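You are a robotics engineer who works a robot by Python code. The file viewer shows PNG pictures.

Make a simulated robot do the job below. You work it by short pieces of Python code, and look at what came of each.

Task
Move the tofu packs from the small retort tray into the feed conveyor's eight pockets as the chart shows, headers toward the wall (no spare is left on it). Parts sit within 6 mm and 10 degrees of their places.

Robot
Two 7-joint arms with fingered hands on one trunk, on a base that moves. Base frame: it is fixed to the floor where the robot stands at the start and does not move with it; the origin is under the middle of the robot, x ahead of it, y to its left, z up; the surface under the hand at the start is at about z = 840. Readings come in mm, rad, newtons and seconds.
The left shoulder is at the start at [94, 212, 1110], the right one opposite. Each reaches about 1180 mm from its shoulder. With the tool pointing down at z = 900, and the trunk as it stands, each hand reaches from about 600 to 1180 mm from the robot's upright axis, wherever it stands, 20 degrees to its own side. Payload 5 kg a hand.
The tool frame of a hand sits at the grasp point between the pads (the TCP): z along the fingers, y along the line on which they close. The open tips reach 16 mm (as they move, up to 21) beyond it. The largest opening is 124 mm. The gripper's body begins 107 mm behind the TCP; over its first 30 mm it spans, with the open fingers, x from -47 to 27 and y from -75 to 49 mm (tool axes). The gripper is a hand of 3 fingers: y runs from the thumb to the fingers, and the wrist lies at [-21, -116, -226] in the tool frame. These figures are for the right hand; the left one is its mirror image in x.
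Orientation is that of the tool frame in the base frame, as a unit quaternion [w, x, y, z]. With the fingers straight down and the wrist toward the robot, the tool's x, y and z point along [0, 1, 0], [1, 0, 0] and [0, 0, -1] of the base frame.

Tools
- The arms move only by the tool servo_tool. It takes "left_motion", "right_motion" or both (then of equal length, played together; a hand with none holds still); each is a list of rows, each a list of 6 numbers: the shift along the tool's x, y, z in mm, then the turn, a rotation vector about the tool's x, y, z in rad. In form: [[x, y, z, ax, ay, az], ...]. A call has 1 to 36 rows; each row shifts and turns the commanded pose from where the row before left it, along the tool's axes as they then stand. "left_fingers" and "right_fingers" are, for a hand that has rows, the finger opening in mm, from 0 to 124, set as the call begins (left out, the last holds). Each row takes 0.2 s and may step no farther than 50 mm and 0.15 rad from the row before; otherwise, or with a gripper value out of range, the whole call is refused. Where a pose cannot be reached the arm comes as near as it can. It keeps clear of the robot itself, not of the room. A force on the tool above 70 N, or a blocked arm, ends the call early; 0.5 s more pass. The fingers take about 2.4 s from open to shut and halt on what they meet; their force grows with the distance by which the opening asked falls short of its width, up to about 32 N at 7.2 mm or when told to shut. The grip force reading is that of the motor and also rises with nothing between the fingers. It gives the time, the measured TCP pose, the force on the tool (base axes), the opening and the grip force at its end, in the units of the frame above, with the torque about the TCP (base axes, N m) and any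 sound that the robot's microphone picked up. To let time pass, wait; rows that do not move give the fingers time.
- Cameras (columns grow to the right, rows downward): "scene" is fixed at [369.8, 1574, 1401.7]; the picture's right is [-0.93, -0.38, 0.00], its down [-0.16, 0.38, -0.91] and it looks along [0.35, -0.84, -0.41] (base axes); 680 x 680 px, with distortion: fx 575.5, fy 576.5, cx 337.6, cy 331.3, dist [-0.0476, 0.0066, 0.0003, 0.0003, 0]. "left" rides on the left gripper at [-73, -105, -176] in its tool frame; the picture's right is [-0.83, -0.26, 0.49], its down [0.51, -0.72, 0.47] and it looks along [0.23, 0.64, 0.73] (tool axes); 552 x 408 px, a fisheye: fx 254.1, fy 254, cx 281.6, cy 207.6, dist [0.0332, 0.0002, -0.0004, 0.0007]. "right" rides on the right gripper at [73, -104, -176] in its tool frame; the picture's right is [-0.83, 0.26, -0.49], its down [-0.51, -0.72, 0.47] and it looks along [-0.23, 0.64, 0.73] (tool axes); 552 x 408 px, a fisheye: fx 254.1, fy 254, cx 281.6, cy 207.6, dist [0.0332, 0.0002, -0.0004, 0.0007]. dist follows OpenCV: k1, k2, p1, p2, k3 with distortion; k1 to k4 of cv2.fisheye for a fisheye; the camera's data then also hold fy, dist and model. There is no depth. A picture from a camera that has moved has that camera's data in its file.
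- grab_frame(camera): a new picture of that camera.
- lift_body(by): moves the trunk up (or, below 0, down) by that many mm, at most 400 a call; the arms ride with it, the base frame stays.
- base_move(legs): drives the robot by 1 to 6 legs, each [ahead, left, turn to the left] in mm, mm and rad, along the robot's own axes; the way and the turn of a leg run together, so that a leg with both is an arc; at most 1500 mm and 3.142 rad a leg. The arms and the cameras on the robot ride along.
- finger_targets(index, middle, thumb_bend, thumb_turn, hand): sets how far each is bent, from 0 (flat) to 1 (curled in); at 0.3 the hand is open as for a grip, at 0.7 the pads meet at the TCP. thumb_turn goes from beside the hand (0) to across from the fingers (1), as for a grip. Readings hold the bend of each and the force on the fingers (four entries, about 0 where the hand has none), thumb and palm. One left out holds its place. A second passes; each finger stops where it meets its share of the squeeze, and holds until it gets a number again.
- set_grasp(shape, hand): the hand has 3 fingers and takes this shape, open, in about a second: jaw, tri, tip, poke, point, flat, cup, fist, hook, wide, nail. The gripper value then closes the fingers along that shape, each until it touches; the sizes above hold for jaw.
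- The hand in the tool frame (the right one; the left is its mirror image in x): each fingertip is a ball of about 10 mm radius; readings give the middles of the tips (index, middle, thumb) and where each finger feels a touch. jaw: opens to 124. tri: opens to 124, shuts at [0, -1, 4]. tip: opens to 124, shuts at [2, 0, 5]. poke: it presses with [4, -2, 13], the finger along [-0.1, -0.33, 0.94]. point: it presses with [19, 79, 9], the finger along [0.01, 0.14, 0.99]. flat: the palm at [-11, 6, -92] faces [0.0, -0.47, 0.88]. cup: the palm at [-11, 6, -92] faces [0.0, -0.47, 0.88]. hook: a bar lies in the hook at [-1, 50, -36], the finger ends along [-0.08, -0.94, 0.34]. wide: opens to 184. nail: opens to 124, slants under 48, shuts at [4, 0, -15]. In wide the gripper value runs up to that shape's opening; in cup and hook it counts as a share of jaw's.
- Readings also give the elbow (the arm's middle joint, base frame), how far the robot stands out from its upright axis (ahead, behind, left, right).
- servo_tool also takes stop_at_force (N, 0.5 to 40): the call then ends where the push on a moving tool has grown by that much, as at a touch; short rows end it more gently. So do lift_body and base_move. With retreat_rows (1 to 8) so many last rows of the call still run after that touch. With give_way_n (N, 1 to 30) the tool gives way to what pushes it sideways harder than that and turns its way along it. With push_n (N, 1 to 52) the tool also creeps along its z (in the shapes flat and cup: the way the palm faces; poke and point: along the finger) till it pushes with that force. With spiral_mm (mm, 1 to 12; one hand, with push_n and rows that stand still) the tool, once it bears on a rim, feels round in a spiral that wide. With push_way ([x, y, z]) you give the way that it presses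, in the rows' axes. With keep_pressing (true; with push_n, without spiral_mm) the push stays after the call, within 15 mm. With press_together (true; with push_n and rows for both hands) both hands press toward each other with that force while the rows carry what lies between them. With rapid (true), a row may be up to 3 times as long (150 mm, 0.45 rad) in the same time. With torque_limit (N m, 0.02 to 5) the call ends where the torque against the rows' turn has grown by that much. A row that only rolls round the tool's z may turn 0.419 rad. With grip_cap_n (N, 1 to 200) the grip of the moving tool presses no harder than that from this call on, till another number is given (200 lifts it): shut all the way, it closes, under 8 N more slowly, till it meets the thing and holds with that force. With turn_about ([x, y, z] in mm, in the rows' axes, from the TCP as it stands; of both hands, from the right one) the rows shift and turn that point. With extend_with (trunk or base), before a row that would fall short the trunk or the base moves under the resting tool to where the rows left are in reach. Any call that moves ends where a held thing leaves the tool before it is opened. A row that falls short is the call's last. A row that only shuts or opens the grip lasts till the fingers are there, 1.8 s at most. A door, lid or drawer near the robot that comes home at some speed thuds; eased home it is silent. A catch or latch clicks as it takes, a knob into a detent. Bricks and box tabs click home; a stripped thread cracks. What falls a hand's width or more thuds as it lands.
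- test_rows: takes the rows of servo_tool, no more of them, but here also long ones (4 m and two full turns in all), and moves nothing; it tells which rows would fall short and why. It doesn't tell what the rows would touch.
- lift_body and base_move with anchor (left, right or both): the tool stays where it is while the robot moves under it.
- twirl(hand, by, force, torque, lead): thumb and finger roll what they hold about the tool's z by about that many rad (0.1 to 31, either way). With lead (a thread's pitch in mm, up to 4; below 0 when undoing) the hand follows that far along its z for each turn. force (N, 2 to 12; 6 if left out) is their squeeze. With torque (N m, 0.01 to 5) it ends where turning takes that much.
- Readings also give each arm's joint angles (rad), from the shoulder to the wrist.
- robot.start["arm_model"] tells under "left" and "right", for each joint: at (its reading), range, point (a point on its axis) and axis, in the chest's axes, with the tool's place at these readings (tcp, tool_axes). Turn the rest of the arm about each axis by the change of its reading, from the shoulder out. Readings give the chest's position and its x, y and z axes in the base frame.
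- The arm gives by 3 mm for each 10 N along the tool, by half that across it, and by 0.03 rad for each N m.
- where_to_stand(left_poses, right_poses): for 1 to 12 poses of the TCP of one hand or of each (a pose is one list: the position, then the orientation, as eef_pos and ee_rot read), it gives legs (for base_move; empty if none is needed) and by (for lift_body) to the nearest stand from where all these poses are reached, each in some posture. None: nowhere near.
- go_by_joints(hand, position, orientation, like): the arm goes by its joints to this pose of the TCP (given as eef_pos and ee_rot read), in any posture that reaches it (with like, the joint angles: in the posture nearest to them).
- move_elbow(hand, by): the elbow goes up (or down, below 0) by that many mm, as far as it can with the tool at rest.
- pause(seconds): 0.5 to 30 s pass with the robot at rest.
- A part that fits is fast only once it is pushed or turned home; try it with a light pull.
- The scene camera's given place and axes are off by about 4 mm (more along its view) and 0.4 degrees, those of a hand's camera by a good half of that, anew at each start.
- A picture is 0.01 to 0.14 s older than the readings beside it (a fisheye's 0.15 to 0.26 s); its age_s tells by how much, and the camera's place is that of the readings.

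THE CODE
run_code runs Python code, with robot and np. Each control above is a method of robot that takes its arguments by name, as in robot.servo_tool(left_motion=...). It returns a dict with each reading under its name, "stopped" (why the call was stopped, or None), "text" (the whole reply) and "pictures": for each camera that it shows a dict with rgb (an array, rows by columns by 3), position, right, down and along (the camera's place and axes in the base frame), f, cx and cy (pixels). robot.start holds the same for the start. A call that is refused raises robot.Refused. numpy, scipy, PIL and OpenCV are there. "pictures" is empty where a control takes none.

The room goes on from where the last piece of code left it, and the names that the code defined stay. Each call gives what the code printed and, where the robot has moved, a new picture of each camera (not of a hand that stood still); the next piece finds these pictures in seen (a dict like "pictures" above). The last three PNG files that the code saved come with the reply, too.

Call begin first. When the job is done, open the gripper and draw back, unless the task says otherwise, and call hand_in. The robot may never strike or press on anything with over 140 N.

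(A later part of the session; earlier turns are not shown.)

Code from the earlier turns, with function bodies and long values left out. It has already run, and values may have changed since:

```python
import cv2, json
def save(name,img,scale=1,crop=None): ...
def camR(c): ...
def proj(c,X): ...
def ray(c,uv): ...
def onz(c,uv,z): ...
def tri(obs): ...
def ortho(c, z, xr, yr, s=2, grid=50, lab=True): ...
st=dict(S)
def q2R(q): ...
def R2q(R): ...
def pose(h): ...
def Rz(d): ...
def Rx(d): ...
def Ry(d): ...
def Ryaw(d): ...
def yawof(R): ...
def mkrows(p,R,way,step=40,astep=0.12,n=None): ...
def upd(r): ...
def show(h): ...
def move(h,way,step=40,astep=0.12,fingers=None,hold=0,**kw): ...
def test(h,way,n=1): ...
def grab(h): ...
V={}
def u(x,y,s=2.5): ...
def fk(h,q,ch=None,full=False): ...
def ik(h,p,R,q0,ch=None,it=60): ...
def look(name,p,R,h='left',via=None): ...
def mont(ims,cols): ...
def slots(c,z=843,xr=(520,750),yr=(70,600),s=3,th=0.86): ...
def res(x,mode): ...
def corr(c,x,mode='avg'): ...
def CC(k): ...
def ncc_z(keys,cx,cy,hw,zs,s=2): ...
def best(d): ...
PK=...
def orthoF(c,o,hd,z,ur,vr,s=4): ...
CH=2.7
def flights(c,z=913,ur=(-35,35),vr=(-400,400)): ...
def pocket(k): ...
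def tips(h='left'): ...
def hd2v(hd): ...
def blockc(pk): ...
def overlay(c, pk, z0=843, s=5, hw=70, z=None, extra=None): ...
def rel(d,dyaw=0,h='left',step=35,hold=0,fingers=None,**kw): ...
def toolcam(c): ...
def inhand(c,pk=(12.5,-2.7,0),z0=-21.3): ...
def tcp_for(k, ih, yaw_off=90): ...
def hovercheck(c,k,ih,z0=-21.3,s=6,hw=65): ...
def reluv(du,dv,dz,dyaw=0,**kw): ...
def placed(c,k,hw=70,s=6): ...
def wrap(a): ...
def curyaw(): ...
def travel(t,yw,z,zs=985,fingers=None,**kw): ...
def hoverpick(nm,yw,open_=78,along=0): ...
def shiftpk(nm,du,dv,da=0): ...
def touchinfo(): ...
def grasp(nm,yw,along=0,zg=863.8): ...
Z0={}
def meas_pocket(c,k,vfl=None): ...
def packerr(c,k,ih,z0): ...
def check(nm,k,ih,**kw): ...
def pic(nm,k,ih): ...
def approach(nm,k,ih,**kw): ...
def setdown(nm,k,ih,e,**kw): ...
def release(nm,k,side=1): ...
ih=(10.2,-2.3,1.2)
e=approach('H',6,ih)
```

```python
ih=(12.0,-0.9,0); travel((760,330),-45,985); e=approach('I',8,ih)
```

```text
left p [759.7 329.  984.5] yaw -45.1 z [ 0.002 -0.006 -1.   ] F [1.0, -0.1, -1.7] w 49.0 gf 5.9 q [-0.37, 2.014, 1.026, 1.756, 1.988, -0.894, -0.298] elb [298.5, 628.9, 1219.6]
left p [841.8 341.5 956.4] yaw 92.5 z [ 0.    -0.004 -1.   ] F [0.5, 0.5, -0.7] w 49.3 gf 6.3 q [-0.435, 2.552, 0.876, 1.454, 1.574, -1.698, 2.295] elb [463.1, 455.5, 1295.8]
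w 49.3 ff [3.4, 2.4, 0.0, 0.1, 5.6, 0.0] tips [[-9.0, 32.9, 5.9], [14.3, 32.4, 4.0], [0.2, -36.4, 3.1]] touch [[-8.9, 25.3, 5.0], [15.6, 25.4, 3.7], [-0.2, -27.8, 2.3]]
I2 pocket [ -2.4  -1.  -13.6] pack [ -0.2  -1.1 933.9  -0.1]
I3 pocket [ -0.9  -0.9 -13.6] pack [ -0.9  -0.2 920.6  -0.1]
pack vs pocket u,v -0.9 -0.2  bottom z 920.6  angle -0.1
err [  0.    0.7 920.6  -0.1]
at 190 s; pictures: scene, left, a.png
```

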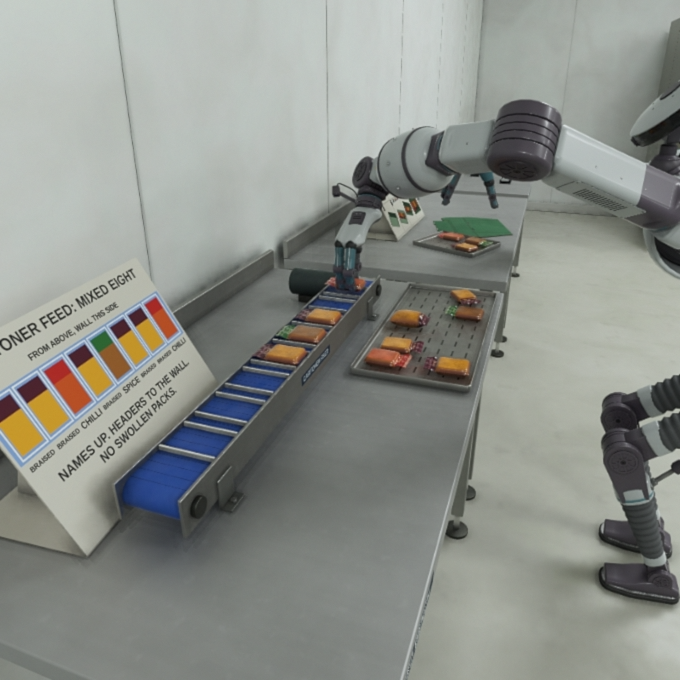

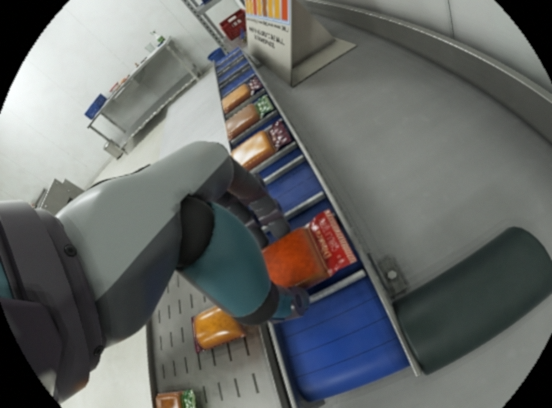

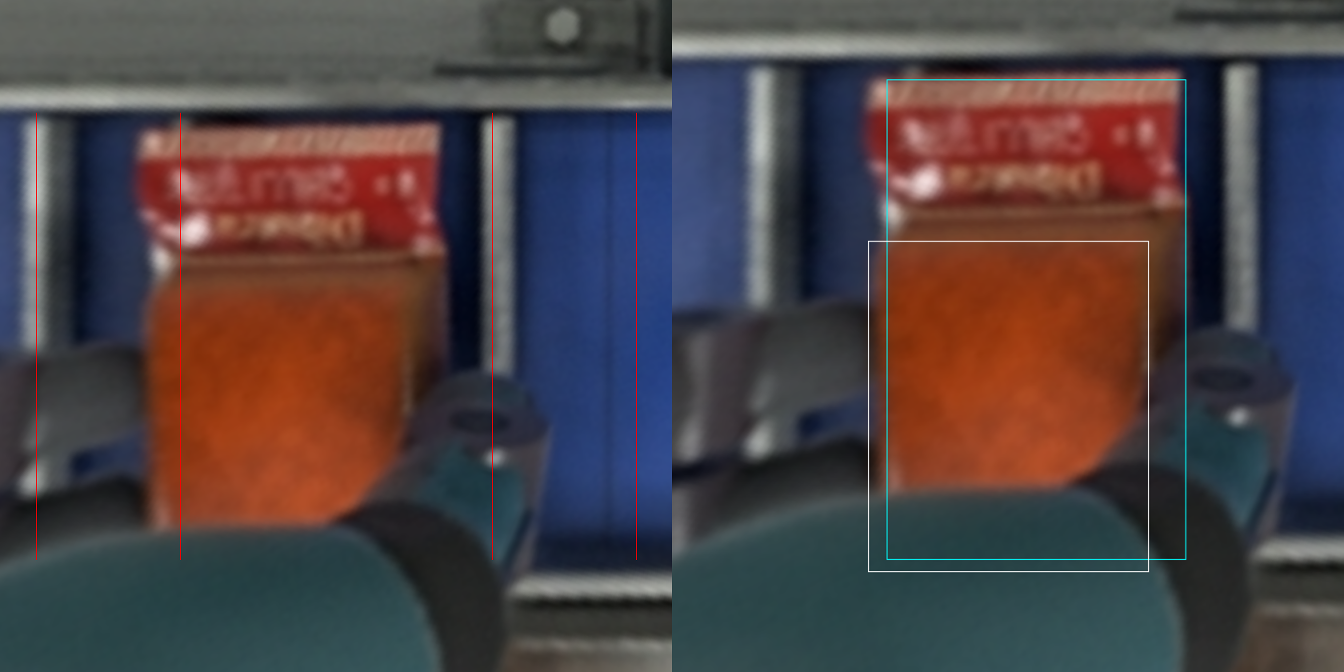

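```python
e[1]=0.2; e[0]=0
ok=setdown('I',8,ih,e)
if ok:
    gJ=blockc(PK['J']); print(gJ)
    test('left',[((700,250,985),Ryaw(45)),((gJ[0],gJ[1],985),Ryaw(34.8)),((gJ[0],gJ[1],865),Ryaw(34.8)),((gJ[0],gJ[1],985),Ryaw(34.8)),((750,300,985),Ryaw(-30)),((838,437,985),Ryaw(-87.3)),((838,437,934),Ryaw(-87.3))],n=4)
    test('left',[((750,300,985),Ryaw(0)),((700,200,985),Ryaw(-90)),((gJ[0],gJ[1],985),Ryaw(-145.2)),((gJ[0],gJ[1],865),Ryaw(-145.2)),((gJ[0],gJ[1],985),Ryaw(-145.2))],n=5)
```

```text
STOPPED: stopped in row 10 (left hand): the force on the tool changed by as much as was asked; the commanded pose now lies on the row's line, as far along as the tool got
I4 pocket [ -1.4   2.8 -13.6] pack [ -1.5   0.1 911.8  -0.2]
left p [840.9 342.7 934.4] yaw 92.5 z [ 0.    -0.004 -1.   ] F [0.7, 0.5, -0.4] w 48.0 gf 5.8 q [-0.456, 2.55, 0.864, 1.468, 1.566, -1.676, 2.32] elb [468.6, 456.3, 1286.3]
w 48.0 ff [3.4, 3.2, 0.1, 0.0, 5.7, 0.0] tips [[-9.0, 32.9, 5.9], [15.2, 32.3, 4.8], [0.4, -36.9, 3.6]] touch [[-9.3, 27.0, 7.3], [15.9, 26.5, 6.8], [0.2, -27.3, 4.3]]
err [ -0.1  -2.7 911.8  -0.2]
left p [840.7 341.5 935.5] yaw 92.5 z [ 0.    -0.004 -1.   ] F [-0.2, 0.1, -0.6] w 63.2 gf 0.1 q [-0.454, 2.55, 0.864, 1.468, 1.566, -1.676, 2.318] elb [466.2, 458.0, 1287.3]
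left p [787.  412.4 973.8] yaw 92.5 z [ 0.    -0.004 -1.   ] F [0.4, 0.3, 0.4] w 63.6 gf 0.1 q [-0.321, 2.382, 0.82, 1.62, 1.525, -1.712, 2.276] elb [406.3, 523.4, 1302.5]
[605.3339196  115.63563489]
every row is in reach
left fingertips at the last pose, as now bent (base frame): [[830.0, 395.0, 930.0], [855.0, 396.0, 930.0], [834.0, 481.0, 931.0]]
every row is in reach
left fingertips at the last pose, as now bent (base frame): [[566.0, 97.0, 980.0], [580.0, 77.0, 980.0], [641.0, 139.0, 981.0]]
at 199 s; pictures: scene, left, a.png
```

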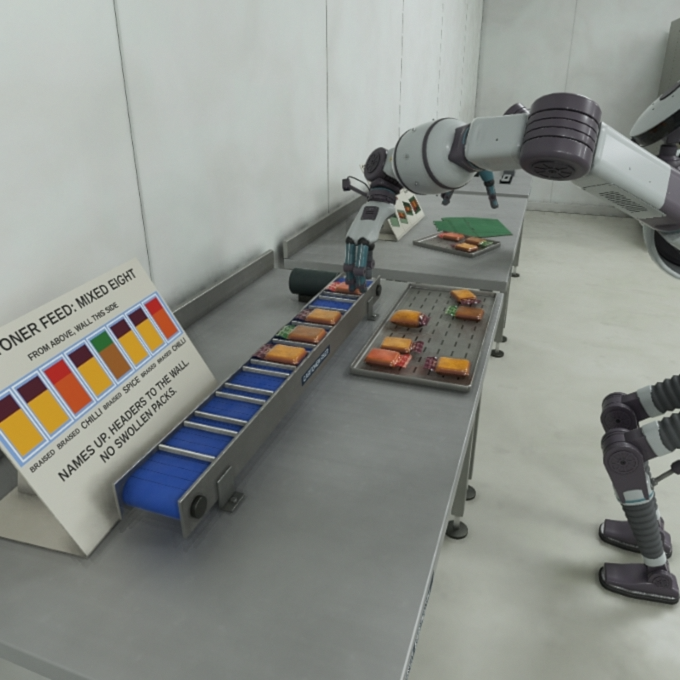

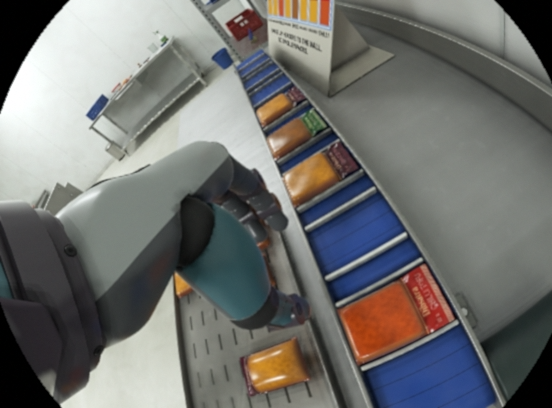

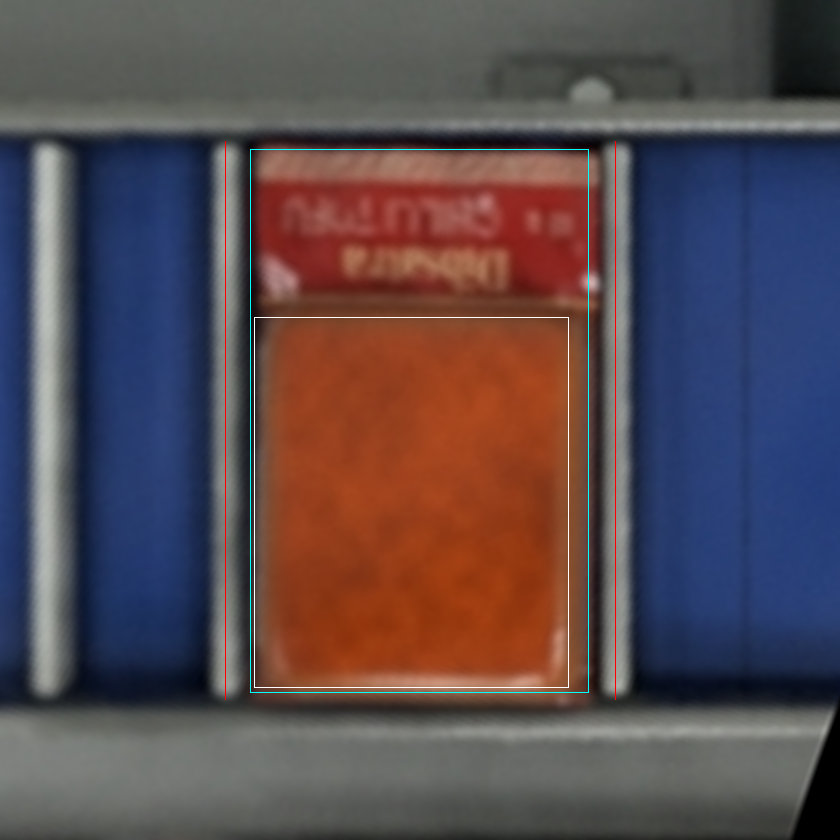

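```python
move('right',[((620,-320,1100),Ryaw(0))]); show('right')
travel((700,250),45,985,fingers=70)
save('a.png',hoverpick('J',34.8,open_=70,along=0)); print(tips().round(1))
```

```text
right p [ 620.4 -320.5 1100.9] yaw 0.0 z [ 0.001  0.004 -1.   ] F [0.0, -0.8, -0.4] w 123.8 gf 0.0 q [2.316, 1.283, -1.161, 2.199, 1.405, -1.58, 0.887] elb [257.5, -660.4, 1139.3]
left p [699.7 249.  984.9] yaw 45.2 z [ 0.002 -0.001 -1.   ] F [0.7, 0.6, 0.2] w 69.8 gf 0.1 q [-0.213, 2.334, 0.899, 2.105, 1.344, -1.487, 1.977] elb [368.7, 538.0, 1332.7]
left p [604.4 115.  904.9] yaw 34.5 z [ 0.001 -0.003 -1.   ] F [0.3, 0.8, -0.7] w 69.9 gf 0.0 q [-0.436, 2.491, 1.063, 2.335, 1.236, -1.557, 2.255] elb [447.7, 478.6, 1294.6]
[[645.9 133.3 899.5]
 [631.7 153.3 900. ]
 [566.3  88.7 900.6]]
at 208 s; pictures: scene, right, left, a.png
```

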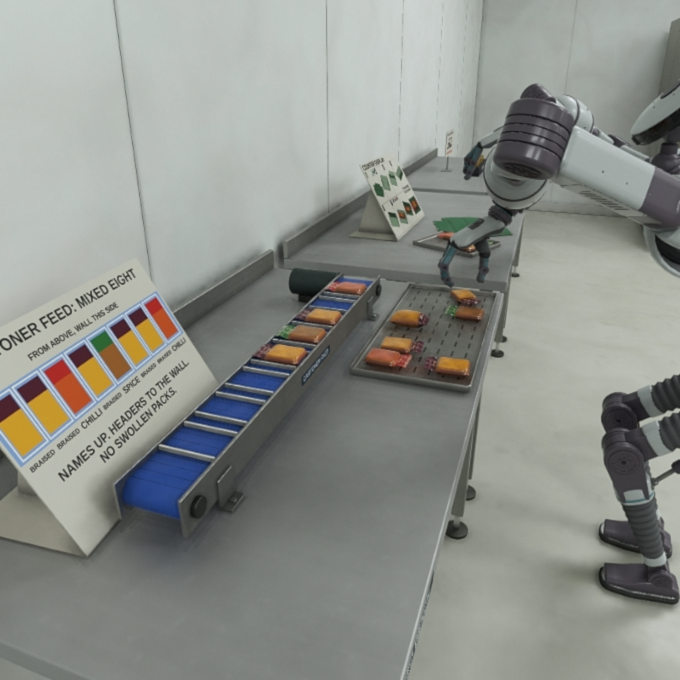

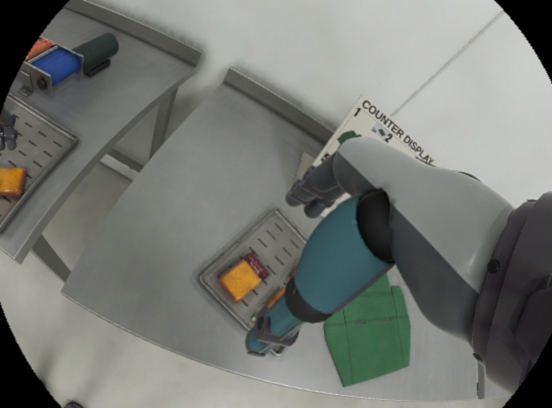

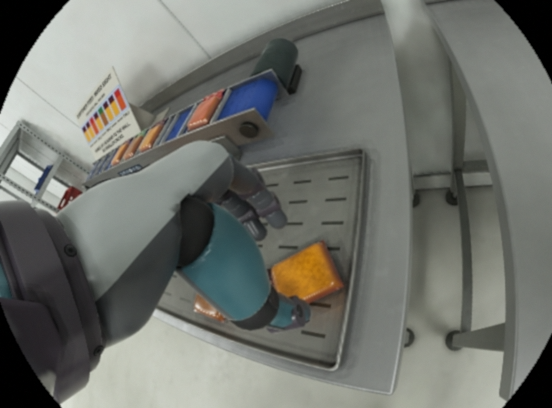

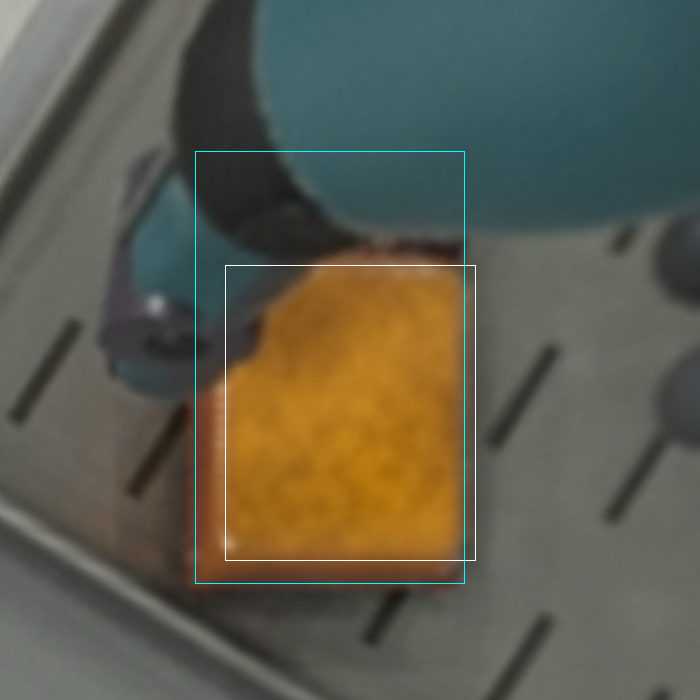

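```python
shiftpk('J',-0.5,1)
print(grasp('J',34.8,along=-2,zg=864.3),Z0)
save('a.png',mont([inhand(V['Jg'],(-14.5,-2,180),Z0['J'])[::-1,::-1],inhand(V['Jl'],(-14.5,-2,180),Z0['J'])[::-1,::-1]],2))
```

```text
left p [605.4 113.4 864.1] yaw 35.1 z [-0.003 -0.001 -1.   ] F [0.4, -0.4, 0.0] w 69.9 gf 0.0 q [-0.545, 2.496, 1.08, 2.328, 1.154, -1.592, 2.292] elb [469.3, 476.0, 1257.3]
left p [605.5 113.4 864.3] yaw 35.1 z [-0.003 -0.001 -1.   ] F [-0.3, 0.8, -0.3] w 48.8 gf 6.0 q [-0.545, 2.496, 1.08, 2.328, 1.152, -1.593, 2.292] elb [467.0, 472.5, 1255.3]
w 48.8 ff [3.8, 2.1, 0.0, 0.0, 5.8, 0.0] tips [[-8.9, 33.4, 4.9], [16.0, 33.4, 5.2], [-0.4, -35.8, 3.0]] touch [[-8.6, 24.8, 5.4], [16.3, 25.7, 5.2], [-0.1, -27.3, 3.2]]
w 47.9 ff [3.0, 2.0, 0.1, 0.0, 4.9, 0.0] tips [[-9.4, 31.9, 4.4], [16.0, 33.4, 5.2], [0.1, -37.0, 3.6]] touch [[-8.5, 24.5, 5.9], [15.9, 24.9, 4.5], [-0.6, -28.2, 4.1]]
True {'D': np.float64(-23.200000000000045), 'H': np.float64(-22.100000000000023), 'I': np.float64(-22.299999999999955), 'J': np.float64(-21.799999999999955)}
at 216 s; pictures: scene, left, a.png
```

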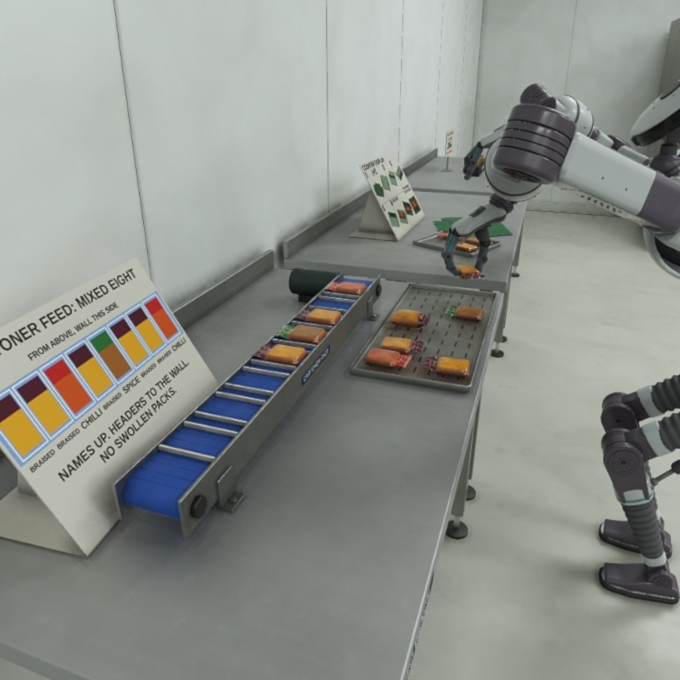

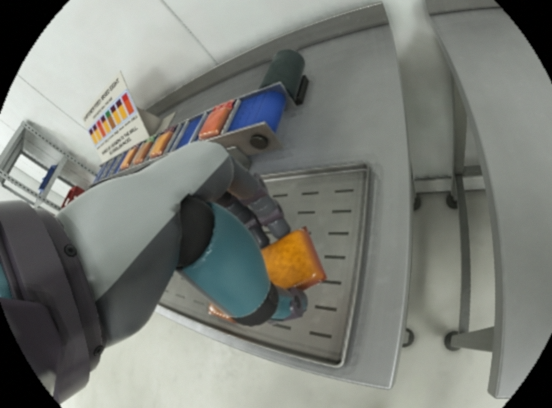

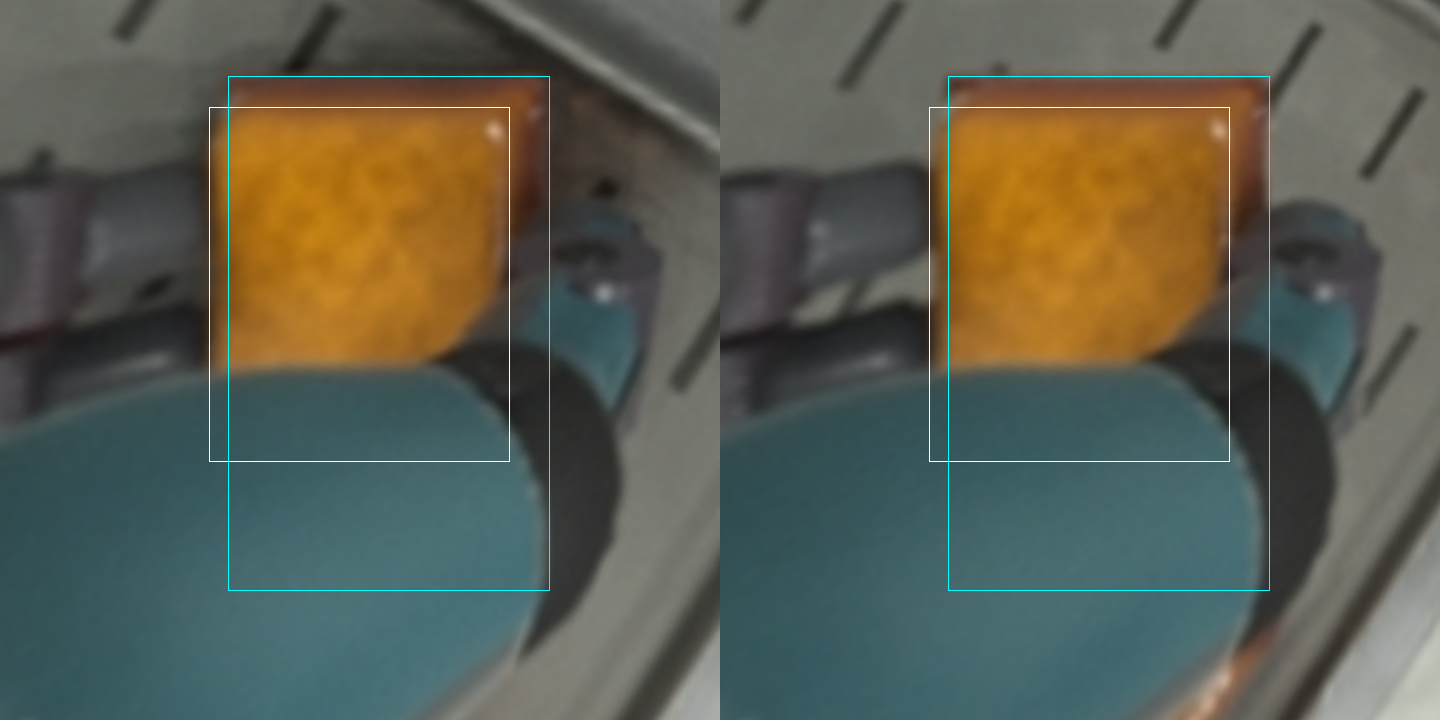

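```python
def meas_pocket(c,k,vfl=None,side=1):
    c2=CC(c); pc=pocket(k); s=6
    vfl=vfl if vfl is not None else (-62.5 if k<8 else -32.5)
    im,us,vs=orthoF(c2,pc,CH+(0 if side>0 else 180),915.6,(-60,60),(vfl-6,vfl+6),s); r=im.min(2).astype(float)
    g=np.median(r[(us>25)&(us<42)],0); th=(g.max()+g.min())/2; w=np.clip(g-th,0,None); v0=(w*vs).sum()/w.sum()
    col=r[:,abs(vs-v0)<1.0].mean(1); lv=np.median(col[(us>25)&(us<42)]); i=np.argmin(abs(us-40))
    while i>0 and col[i]>0.7*lv: i-=1
    j=np.argmin(abs(us+40))
    while j<len(us)-1 and col[j]>0.7*np.median(col[(us>-42)&(us<-30)]): j+=1
    return side*(us[i]-46.2), side*(v0-vfl), side*(us[j]+46.2)
ih=(-15.2,-1.7,180)
travel((750,300),-30,985)
t,yw=tcp_for(7,ih); print(t,yw); travel(t,yw,934-Z0['J']); touchinfo()
e=check('J2',7,ih,side=-1); print(e); pic('J2',7,ih)
```

```text
left p [751.2 301.3 984.5] yaw -29.9 z [ 0.005 -0.001 -1.   ] F [0.1, 0.3, -0.3] w 47.9 gf 5.7 q [-0.449, 1.991, 1.168, 1.888, 1.648, -0.93, 0.222] elb [295.7, 632.3, 1203.8]
[835.01520569 434.62832304] -87.30000000000001
left p [834.3 435.8 956.7] yaw -87.6 z [-0.    0.01 -1.  ] F [-0.6, -0.3, -0.8] w 47.4 gf 6.2 q [-0.744, 2.224, 1.36, 1.056, 2.332, -1.494, -1.417] elb [407.7, 571.9, 1167.5]
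w 47.4 ff [3.8, 1.7, 0.0, 0.0, 5.3, 0.0] tips [[-9.4, 31.9, 4.4], [16.0, 33.4, 5.2], [-1.2, -37.8, 4.3]] touch [[-9.4, 25.1, 5.0], [16.5, 24.7, 4.1], [-0.5, -28.2, 4.3]]
J2 pocket [-0.3  0.7 -0. ] pack [ -0.3   1.3 934.6  -0.3]
[ -0.02821671   0.54246412 934.55542507  -0.26951024]
pack vs pocket u,v -0.3 1.3  bottom z 934.6  angle -0.3
at 225 s; pictures: scene, left, a.png
```

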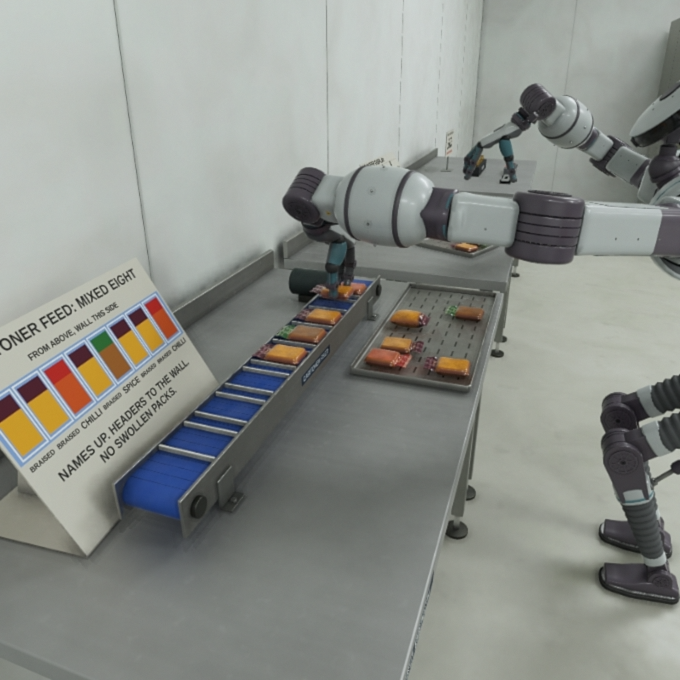

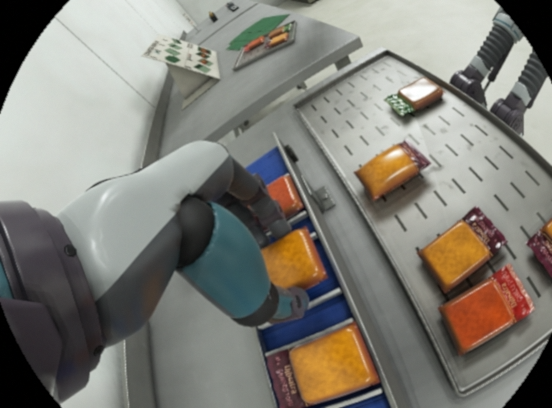

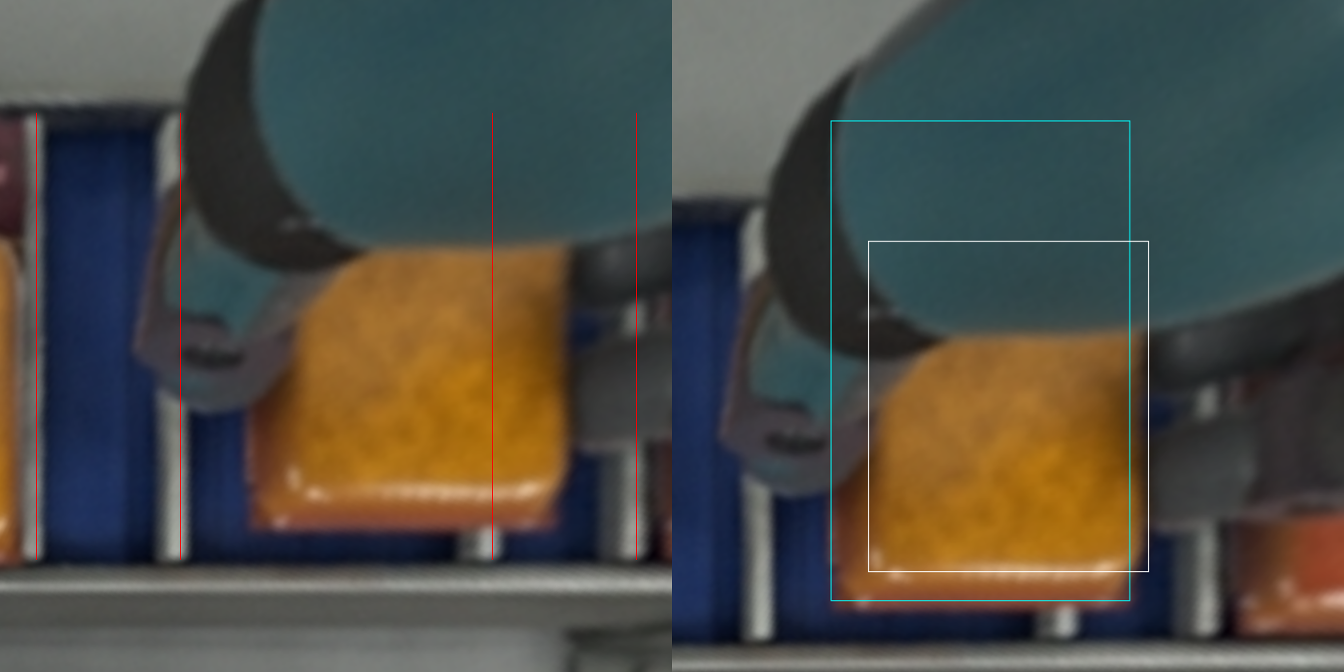

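```python
reluv(-e[0]+0.3,-0.2,921-e[2],-e[3],step=5,stop_at_force=3); e=check('J3',7,ih,side=-1); print(e); e[1]-=0.3
def setdown(nm,k,ih,e,side=1,**kw):
    reluv(-e[0],-e[1],0,hold=1)
    r=reluv(0,0,906.5-e[2],step=1.4,stop_at_force=2.2); e=check(nm+'4',k,ih,side=side,**kw); show('left'); touchinfo(); print('err',e.round(1))
    if e[2]>914.3: pic(nm+'4',k,ih); print('too high, not released'); return False
    release(nm,k,side); return True
def release(nm,k,side=1):
    reluv(0,0,0.8)
    upd(robot.servo_tool(left_motion=[[0.]*6]*4,left_fingers=64)); show('left')
    reluv(0,0,25,step=10); p,R=pose('left')
    look(nm+'5',(p[0]-55*side*(1 if side>0 else 0.5),p[1]+70*side,975),R,via=[((p[0],p[1],975),R)]); save('a.png',placed(V[nm+'5'],k))
if np.abs(e[:2]).max()<2.5: setdown('J',7,ih,e,side=-1)
else: pic('J3',7,ih)
```

```text
J3 pocket [-0.6  0.4 -0. ] pack [  0.4   0.7 921.9   0.3]
[  1.00206176   0.3034719  921.8826423    0.28918335]
STOPPED: stopped in row 10 (left hand): the force on the tool changed by as much as was asked; the commanded pose now lies on the row's line, as far along as the tool got
J4 pocket [-0.1  1.1  0.3] pack [  0.3   1.2 911.7   0.3]
left p [835.1 435.6 934.7] yaw -87.0 z [-0.     0.006 -1.   ] F [0.3, 0.5, 0.8] w 47.9 gf 5.8 q [-0.77, 2.218, 1.351, 1.068, 2.334, -1.457, -1.428] elb [408.6, 570.7, 1160.8]
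w 47.9 ff [3.1, 3.4, 0.1, 0.0, 5.3, 0.0] tips [[-9.4, 31.9, 4.4], [16.3, 32.6, 4.1], [-0.2, -37.3, 2.9]] touch [[-7.9, 25.0, 5.1], [14.3, 27.3, 7.9], [-0.2, -28.4, 4.0]]
err [  0.5   0.1 911.7   0.3]
left p [833.5 435.7 934.2] yaw -87.0 z [-0.     0.008 -1.   ] F [0.1, 0.1, 0.5] w 64.2 gf 0.1 q [-0.768, 2.217, 1.351, 1.07, 2.332, -1.457, -1.426] elb [405.1, 573.4, 1159.1]
left p [862.3 365.5 974.8] yaw -87.1 z [-0.     0.008 -1.   ] F [0.3, -0.2, 0.3] w 64.2 gf 0.0 q [-0.724, 2.32, 1.349, 1.051, 2.349, -1.443, -1.335] elb [439.0, 538.9, 1180.9]
at 235 s; pictures: scene, left, a.png
```

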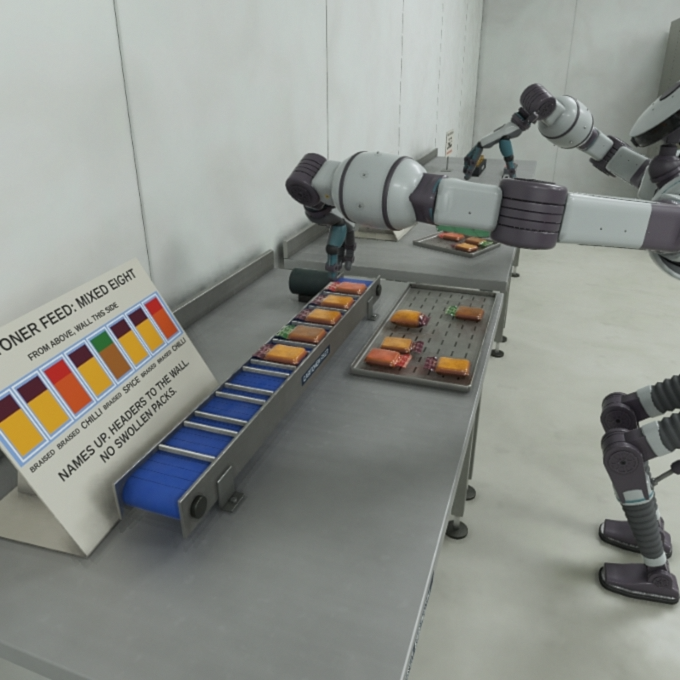

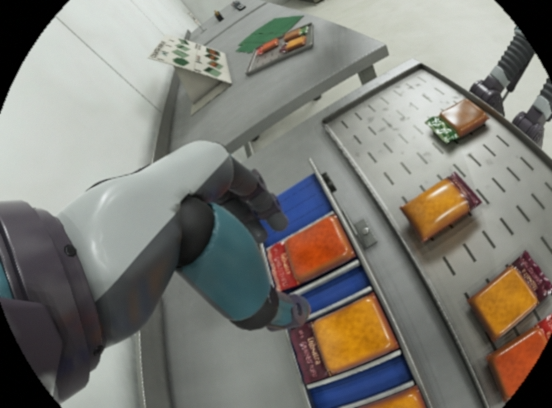

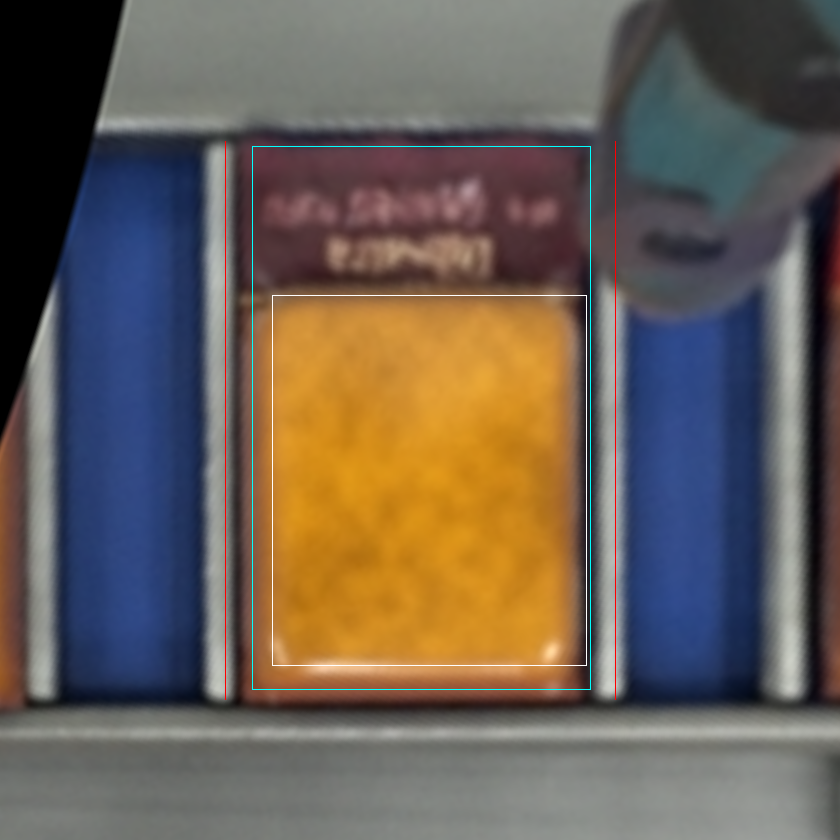

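```python
gB=blockc(PK['B']); tB=gB+3*hd2v(187.3)+8*hd2v(97.3)
travel(tB,-82.7,905,fingers=12); print(tips().round(1)); V['B0']=grab('left')
rel([0,0,-18],step=9); r=rel([0,0,-14],step=1.4,stop_at_force=2); upd(robot.pause(seconds=0.6)); show('left'); touchinfo(); print(tips().round(1))
save('a.png',ortho(CC('B0'),852,(600,760),(400,600),4,grid=10))
```

```text
left p [681.1 481.8 904. ] yaw -82.7 z [ 0.002 -0.004 -1.   ] F [-0.3, -0.3, 0.1] w 12.1 gf 0.1 q [-0.658, 1.834, 1.251, 1.548, 2.269, -1.333, -1.302] elb [247.6, 667.4, 1140.6]
[[674.3 465.1 898.3]
 [698.9 467.5 899.1]
 [679.5 497.7 899.3]]
STOPPED: stopped in row 8 (left hand): the force on the tool changed by as much as was asked; the commanded pose now lies on the row's line, as far along as the tool got
left p [681.7 479.7 879.6] yaw -82.7 z [ 0.002 -0.004 -1.   ] F [0.5, 0.5, 2.0] w 10.5 gf 0.1 q [-0.675, 1.833, 1.234, 1.553, 2.271, -1.3, -1.323] elb [248.2, 666.7, 1130.2]
w 10.5 ff [1.6, 0.0, 0.0, 0.1, 0.1, 0.0] tips [[-8.9, 15.7, 5.7], [15.8, 16.4, 5.0], [0.4, -16.0, 4.6]] touch [[-13.4, 16.2, 16.8], None, None]
[[674.9 463.  873.9]
 [699.5 465.4 874.7]
 [680.1 495.6 874.9]]
at 243 s; pictures: scene, left, a.png
```

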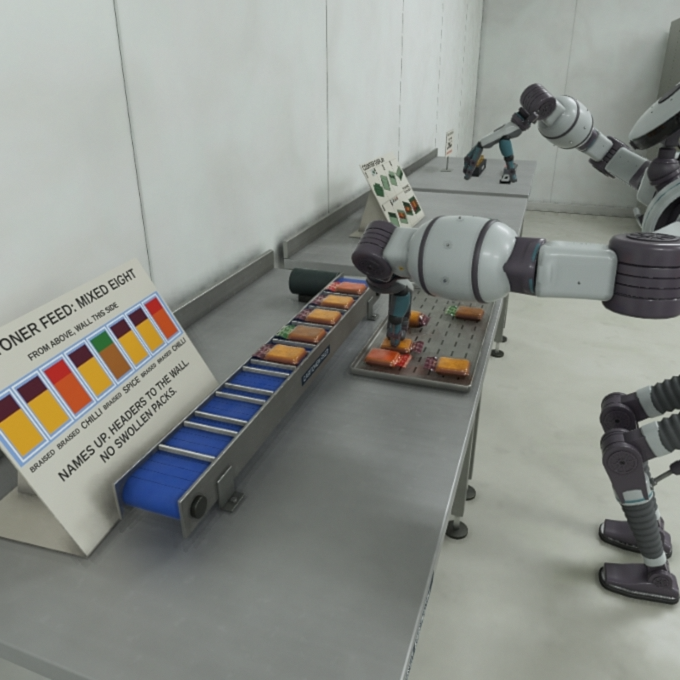

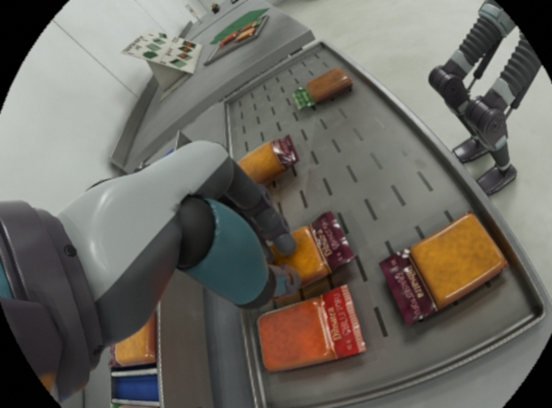

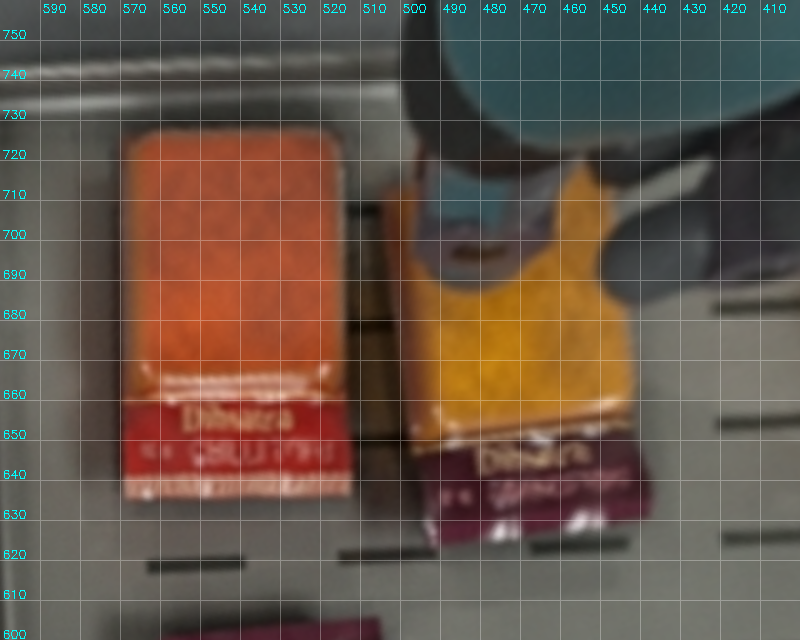

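```python
r=upd(robot.servo_tool(left_motion=[[0.]*6]*4+[[-0.3,2.0,0,0,0,0]]*14+[[0.]*6]*2,push_n=3.5)); show('left'); touchinfo()
rel([0,0,30],step=10); upd(robot.pause(seconds=0.5))
p,R=pose('left'); look('B1',(730,420,960),Ryaw(-82.7),via=[((p[0],p[1],960),R)])
save('a.png',ortho(CC('B1'),852,(600,760),(380,600),4,grid=10))
```

```text
left p [681.  452.4 878.8] yaw -82.7 z [ 0.  0. -1.] F [-0.2, -0.1, 3.4] w 12.3 gf 1.4 q [-0.665, 1.845, 1.222, 1.606, 2.26, -1.262, -1.274] elb [254.4, 660.9, 1130.9]
w 12.3 ff [0.4, 0.0, 0.0, 0.1, 2.6, 0.0] tips [[-8.2, 13.6, 4.2], [15.2, 14.4, 4.7], [0.7, -16.4, 2.1]] touch [[-13.9, 15.0, 16.2], None, [-4.8, -20.1, 16.0]]
left p [732.2 418.5 960.8] yaw -82.7 z [-0.     0.006 -1.   ] F [1.0, 1.1, -0.8] w 9.5 gf 0.1 q [-0.593, 1.986, 1.23, 1.491, 2.309, -1.321, -1.208] elb [306.3, 634.6, 1177.1]
at 251 s; pictures: scene, left, a.png
```

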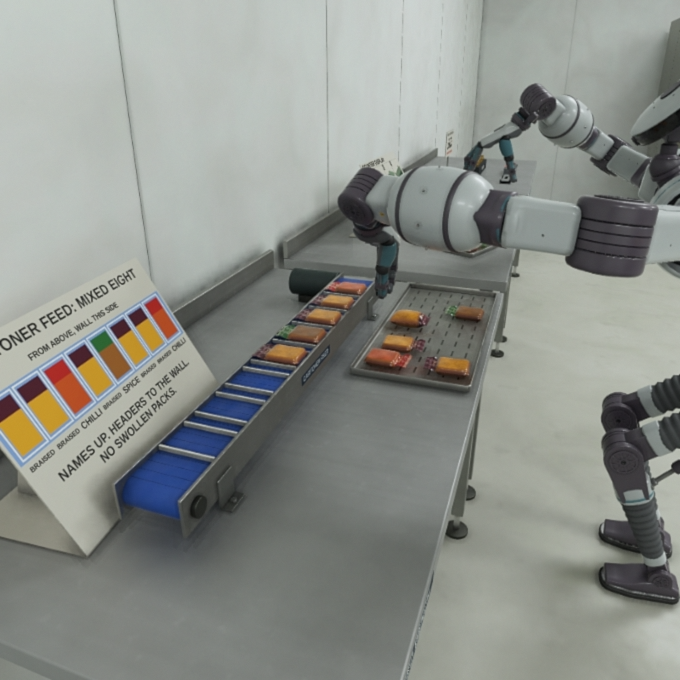

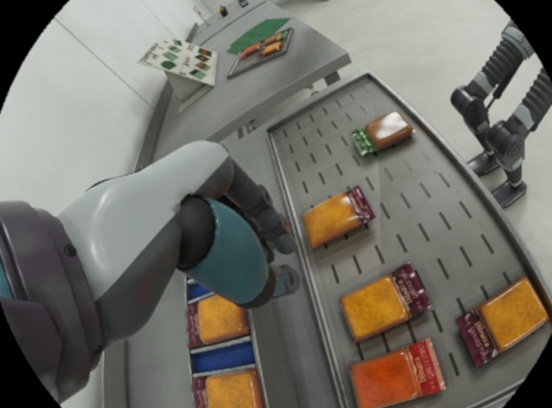

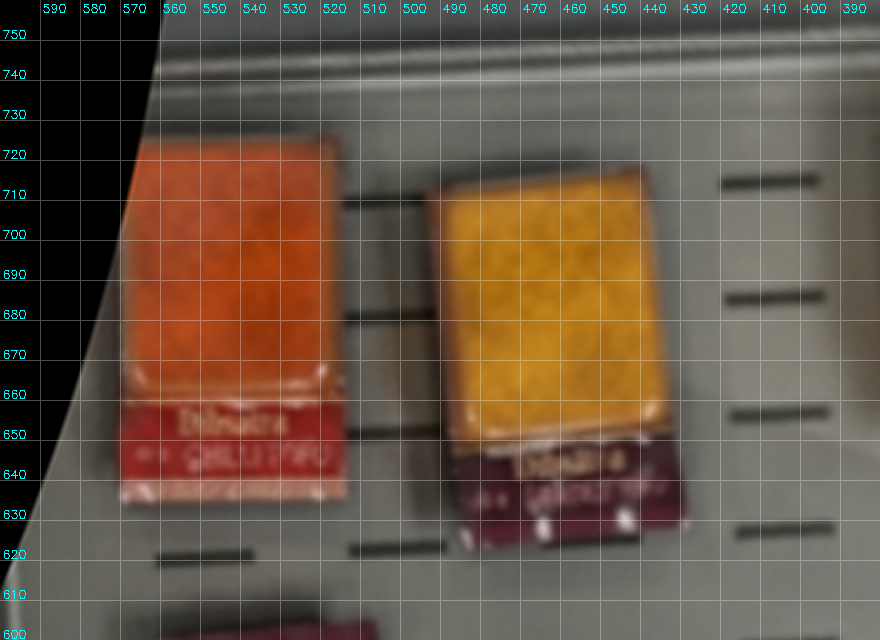

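```python
PK['B']=(670.8,461.0,186.3); gB=blockc(PK['B']); tB=gB+2*hd2v(186.3)+3*hd2v(96.3)
travel(tB,-83.7,905,zs=960,fingers=12)
rel([0,0,-18],step=9); r=rel([0,0,-14],step=1.4,stop_at_force=2); show('left'); touchinfo()
r=upd(robot.servo_tool(left_motion=[[0.]*6]*4+[[-0.2,1.5,0,0,0,0]]*16+[[0.]*6]*2,push_n=3.5)); show('left'); touchinfo()
rel([0,0,30],step=10)
p,R=pose('left'); look('B2',(730,400,960),Ryaw(-82.7),via=[((p[0],p[1],960),R)])
save('a.png',ortho(CC('B2'),852,(600,760),(380,600),4,grid=10))
```

```text
left p [677.7 465.6 904. ] yaw -83.6 z [-0.002 -0.002 -1.   ] F [-0.1, 0.4, 0.3] w 9.5 gf 0.0 q [-0.63, 1.847, 1.199, 1.576, 2.279, -1.307, -1.3] elb [255.2, 663.6, 1149.9]
STOPPED: stopped in row 7 (left hand): the force on the tool changed by as much as was asked; the commanded pose now lies on the row's line, as far along as the tool got
left p [680.2 465.4 879.2] yaw -83.6 z [-0.002 -0.    -1.   ] F [0.1, 0.1, 0.2] w 11.1 gf 0.0 q [-0.654, 1.85, 1.178, 1.574, 2.281, -1.271, -1.328] elb [256.9, 661.8, 1144.5]
w 11.1 ff [0.0, 0.1, 0.1, 0.0, 0.4, 0.0] tips [[-7.6, 14.2, 4.7], [16.4, 16.2, 4.6], [0.4, -16.9, 4.5]] touch [[-13.9, 15.0, 16.2], None, [-4.8, -20.1, 16.0]]
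left p [678.9 440.9 878.5] yaw -83.6 z [ 0.  0. -1.] F [0.3, 1.4, 5.4] w 13.0 gf 0.1 q [-0.648, 1.861, 1.169, 1.618, 2.274, -1.236, -1.286] elb [257.6, 661.7, 1147.3]
w 13.0 ff [0.1, 0.0, 0.0, 0.0, 5.2, 0.0] tips [[-7.5, 15.9, 4.8], [16.4, 16.2, 4.6], [-0.4, -17.1, 1.8]] touch [None, None, [-5.7, -21.1, 15.8]]
left p [731.2 400.1 958.7] yaw -83.1 z [ 0.004 -0.002 -1.   ] F [0.0, 0.1, 0.7] w 13.5 gf 0.0 q [-0.578, 1.993, 1.21, 1.524, 2.32, -1.292, -1.194] elb [311.7, 636.2, 1181.5]
at 264 s; pictures: scene, left, a.png
```

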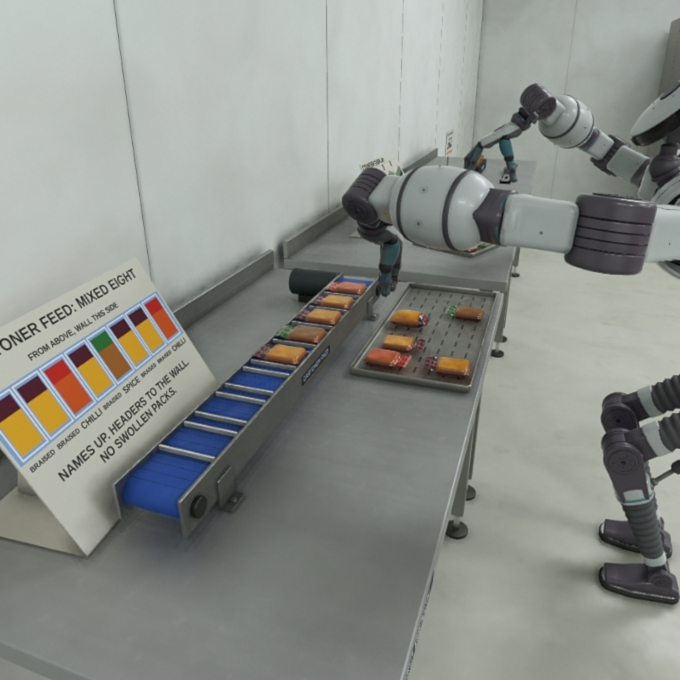

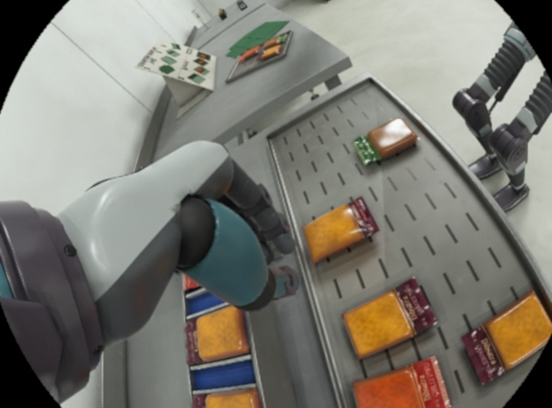

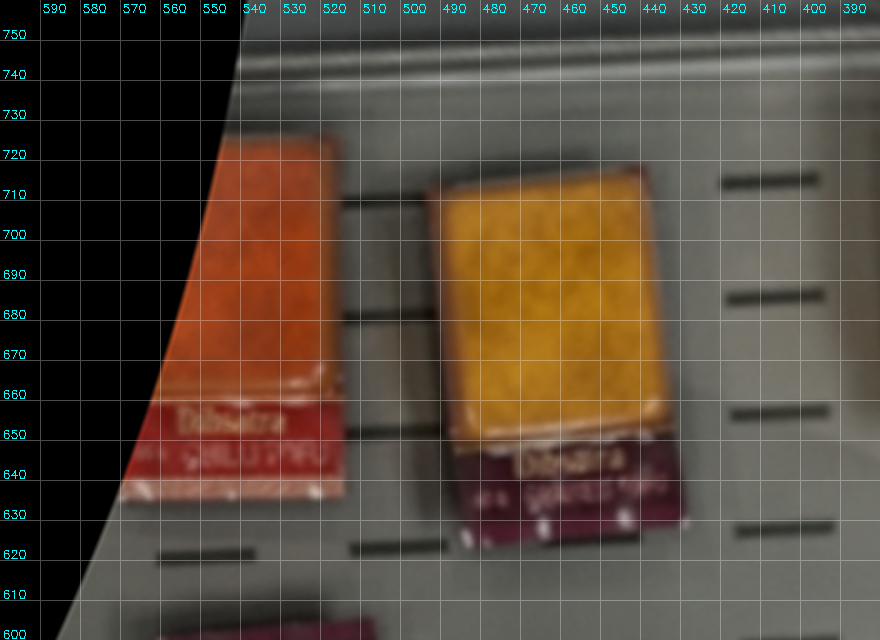

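```python
PK['B']=(670.6,461.0,186.2)
tB=blockc(PK['B'])+2*hd2v(186.2)+4.3*hd2v(-83.8)
travel(tB,-83.8,900,zs=960,fingers=68); p,R=pose('left'); rel([tB[0]-p[0],tB[1]-p[1],884-p[2]],step=6,stop_at_force=2.5)
upd(robot.pause(seconds=0.6)); V['Bh']=grab('left'); show('left'); print(tips().round(1),st['left_fingertips'])
def gapview(nm,xr=(600,760),yr=(400,600),z=852,s=5):
    c=CC(nm); im=ortho(c,z,xr,yr,s,grid=10).copy(); tc=toolcam(V[nm]); Rb=camR(c).T@camR(tc)
    for t in st['left_fingertips']:
        X=c['position']+Rb@(np.diag([-1.,1,-1])@t-tc['position']); cv2.circle(im,(int((yr[1]-X[1])*s),int((xr[1]-X[0])*s)),int(10*s),(0,255,0),1)
    return im
save('a.png',gapview('Bh'))
```

```text
left p [683.1 456.4 897.6] yaw -83.7 z [-0.004  0.002 -1.   ] F [-0.3, -0.6, 0.3] w 65.7 gf 0.0 q [-0.593, 1.866, 1.141, 1.58, 2.293, -1.281, -1.3] elb [259.4, 661.3, 1157.8]
left p [681.4 459.2 885. ] yaw -83.7 z [-0.004  0.002 -1.   ] F [0.3, 0.2, -0.1] w 65.7 gf 0.1 q [-0.607, 1.864, 1.131, 1.58, 2.293, -1.264, -1.316] elb [257.4, 660.7, 1150.7]
[[677.9 415.3 880.2]
 [702.5 418.4 880.3]
 [677.2 504.2 881.6]] [[-8.3, 43.3, 4.7], [16.5, 42.9, 4.5], [0.8, -45.2, 3.5]]
at 269 s; pictures: scene, left, a.png
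```

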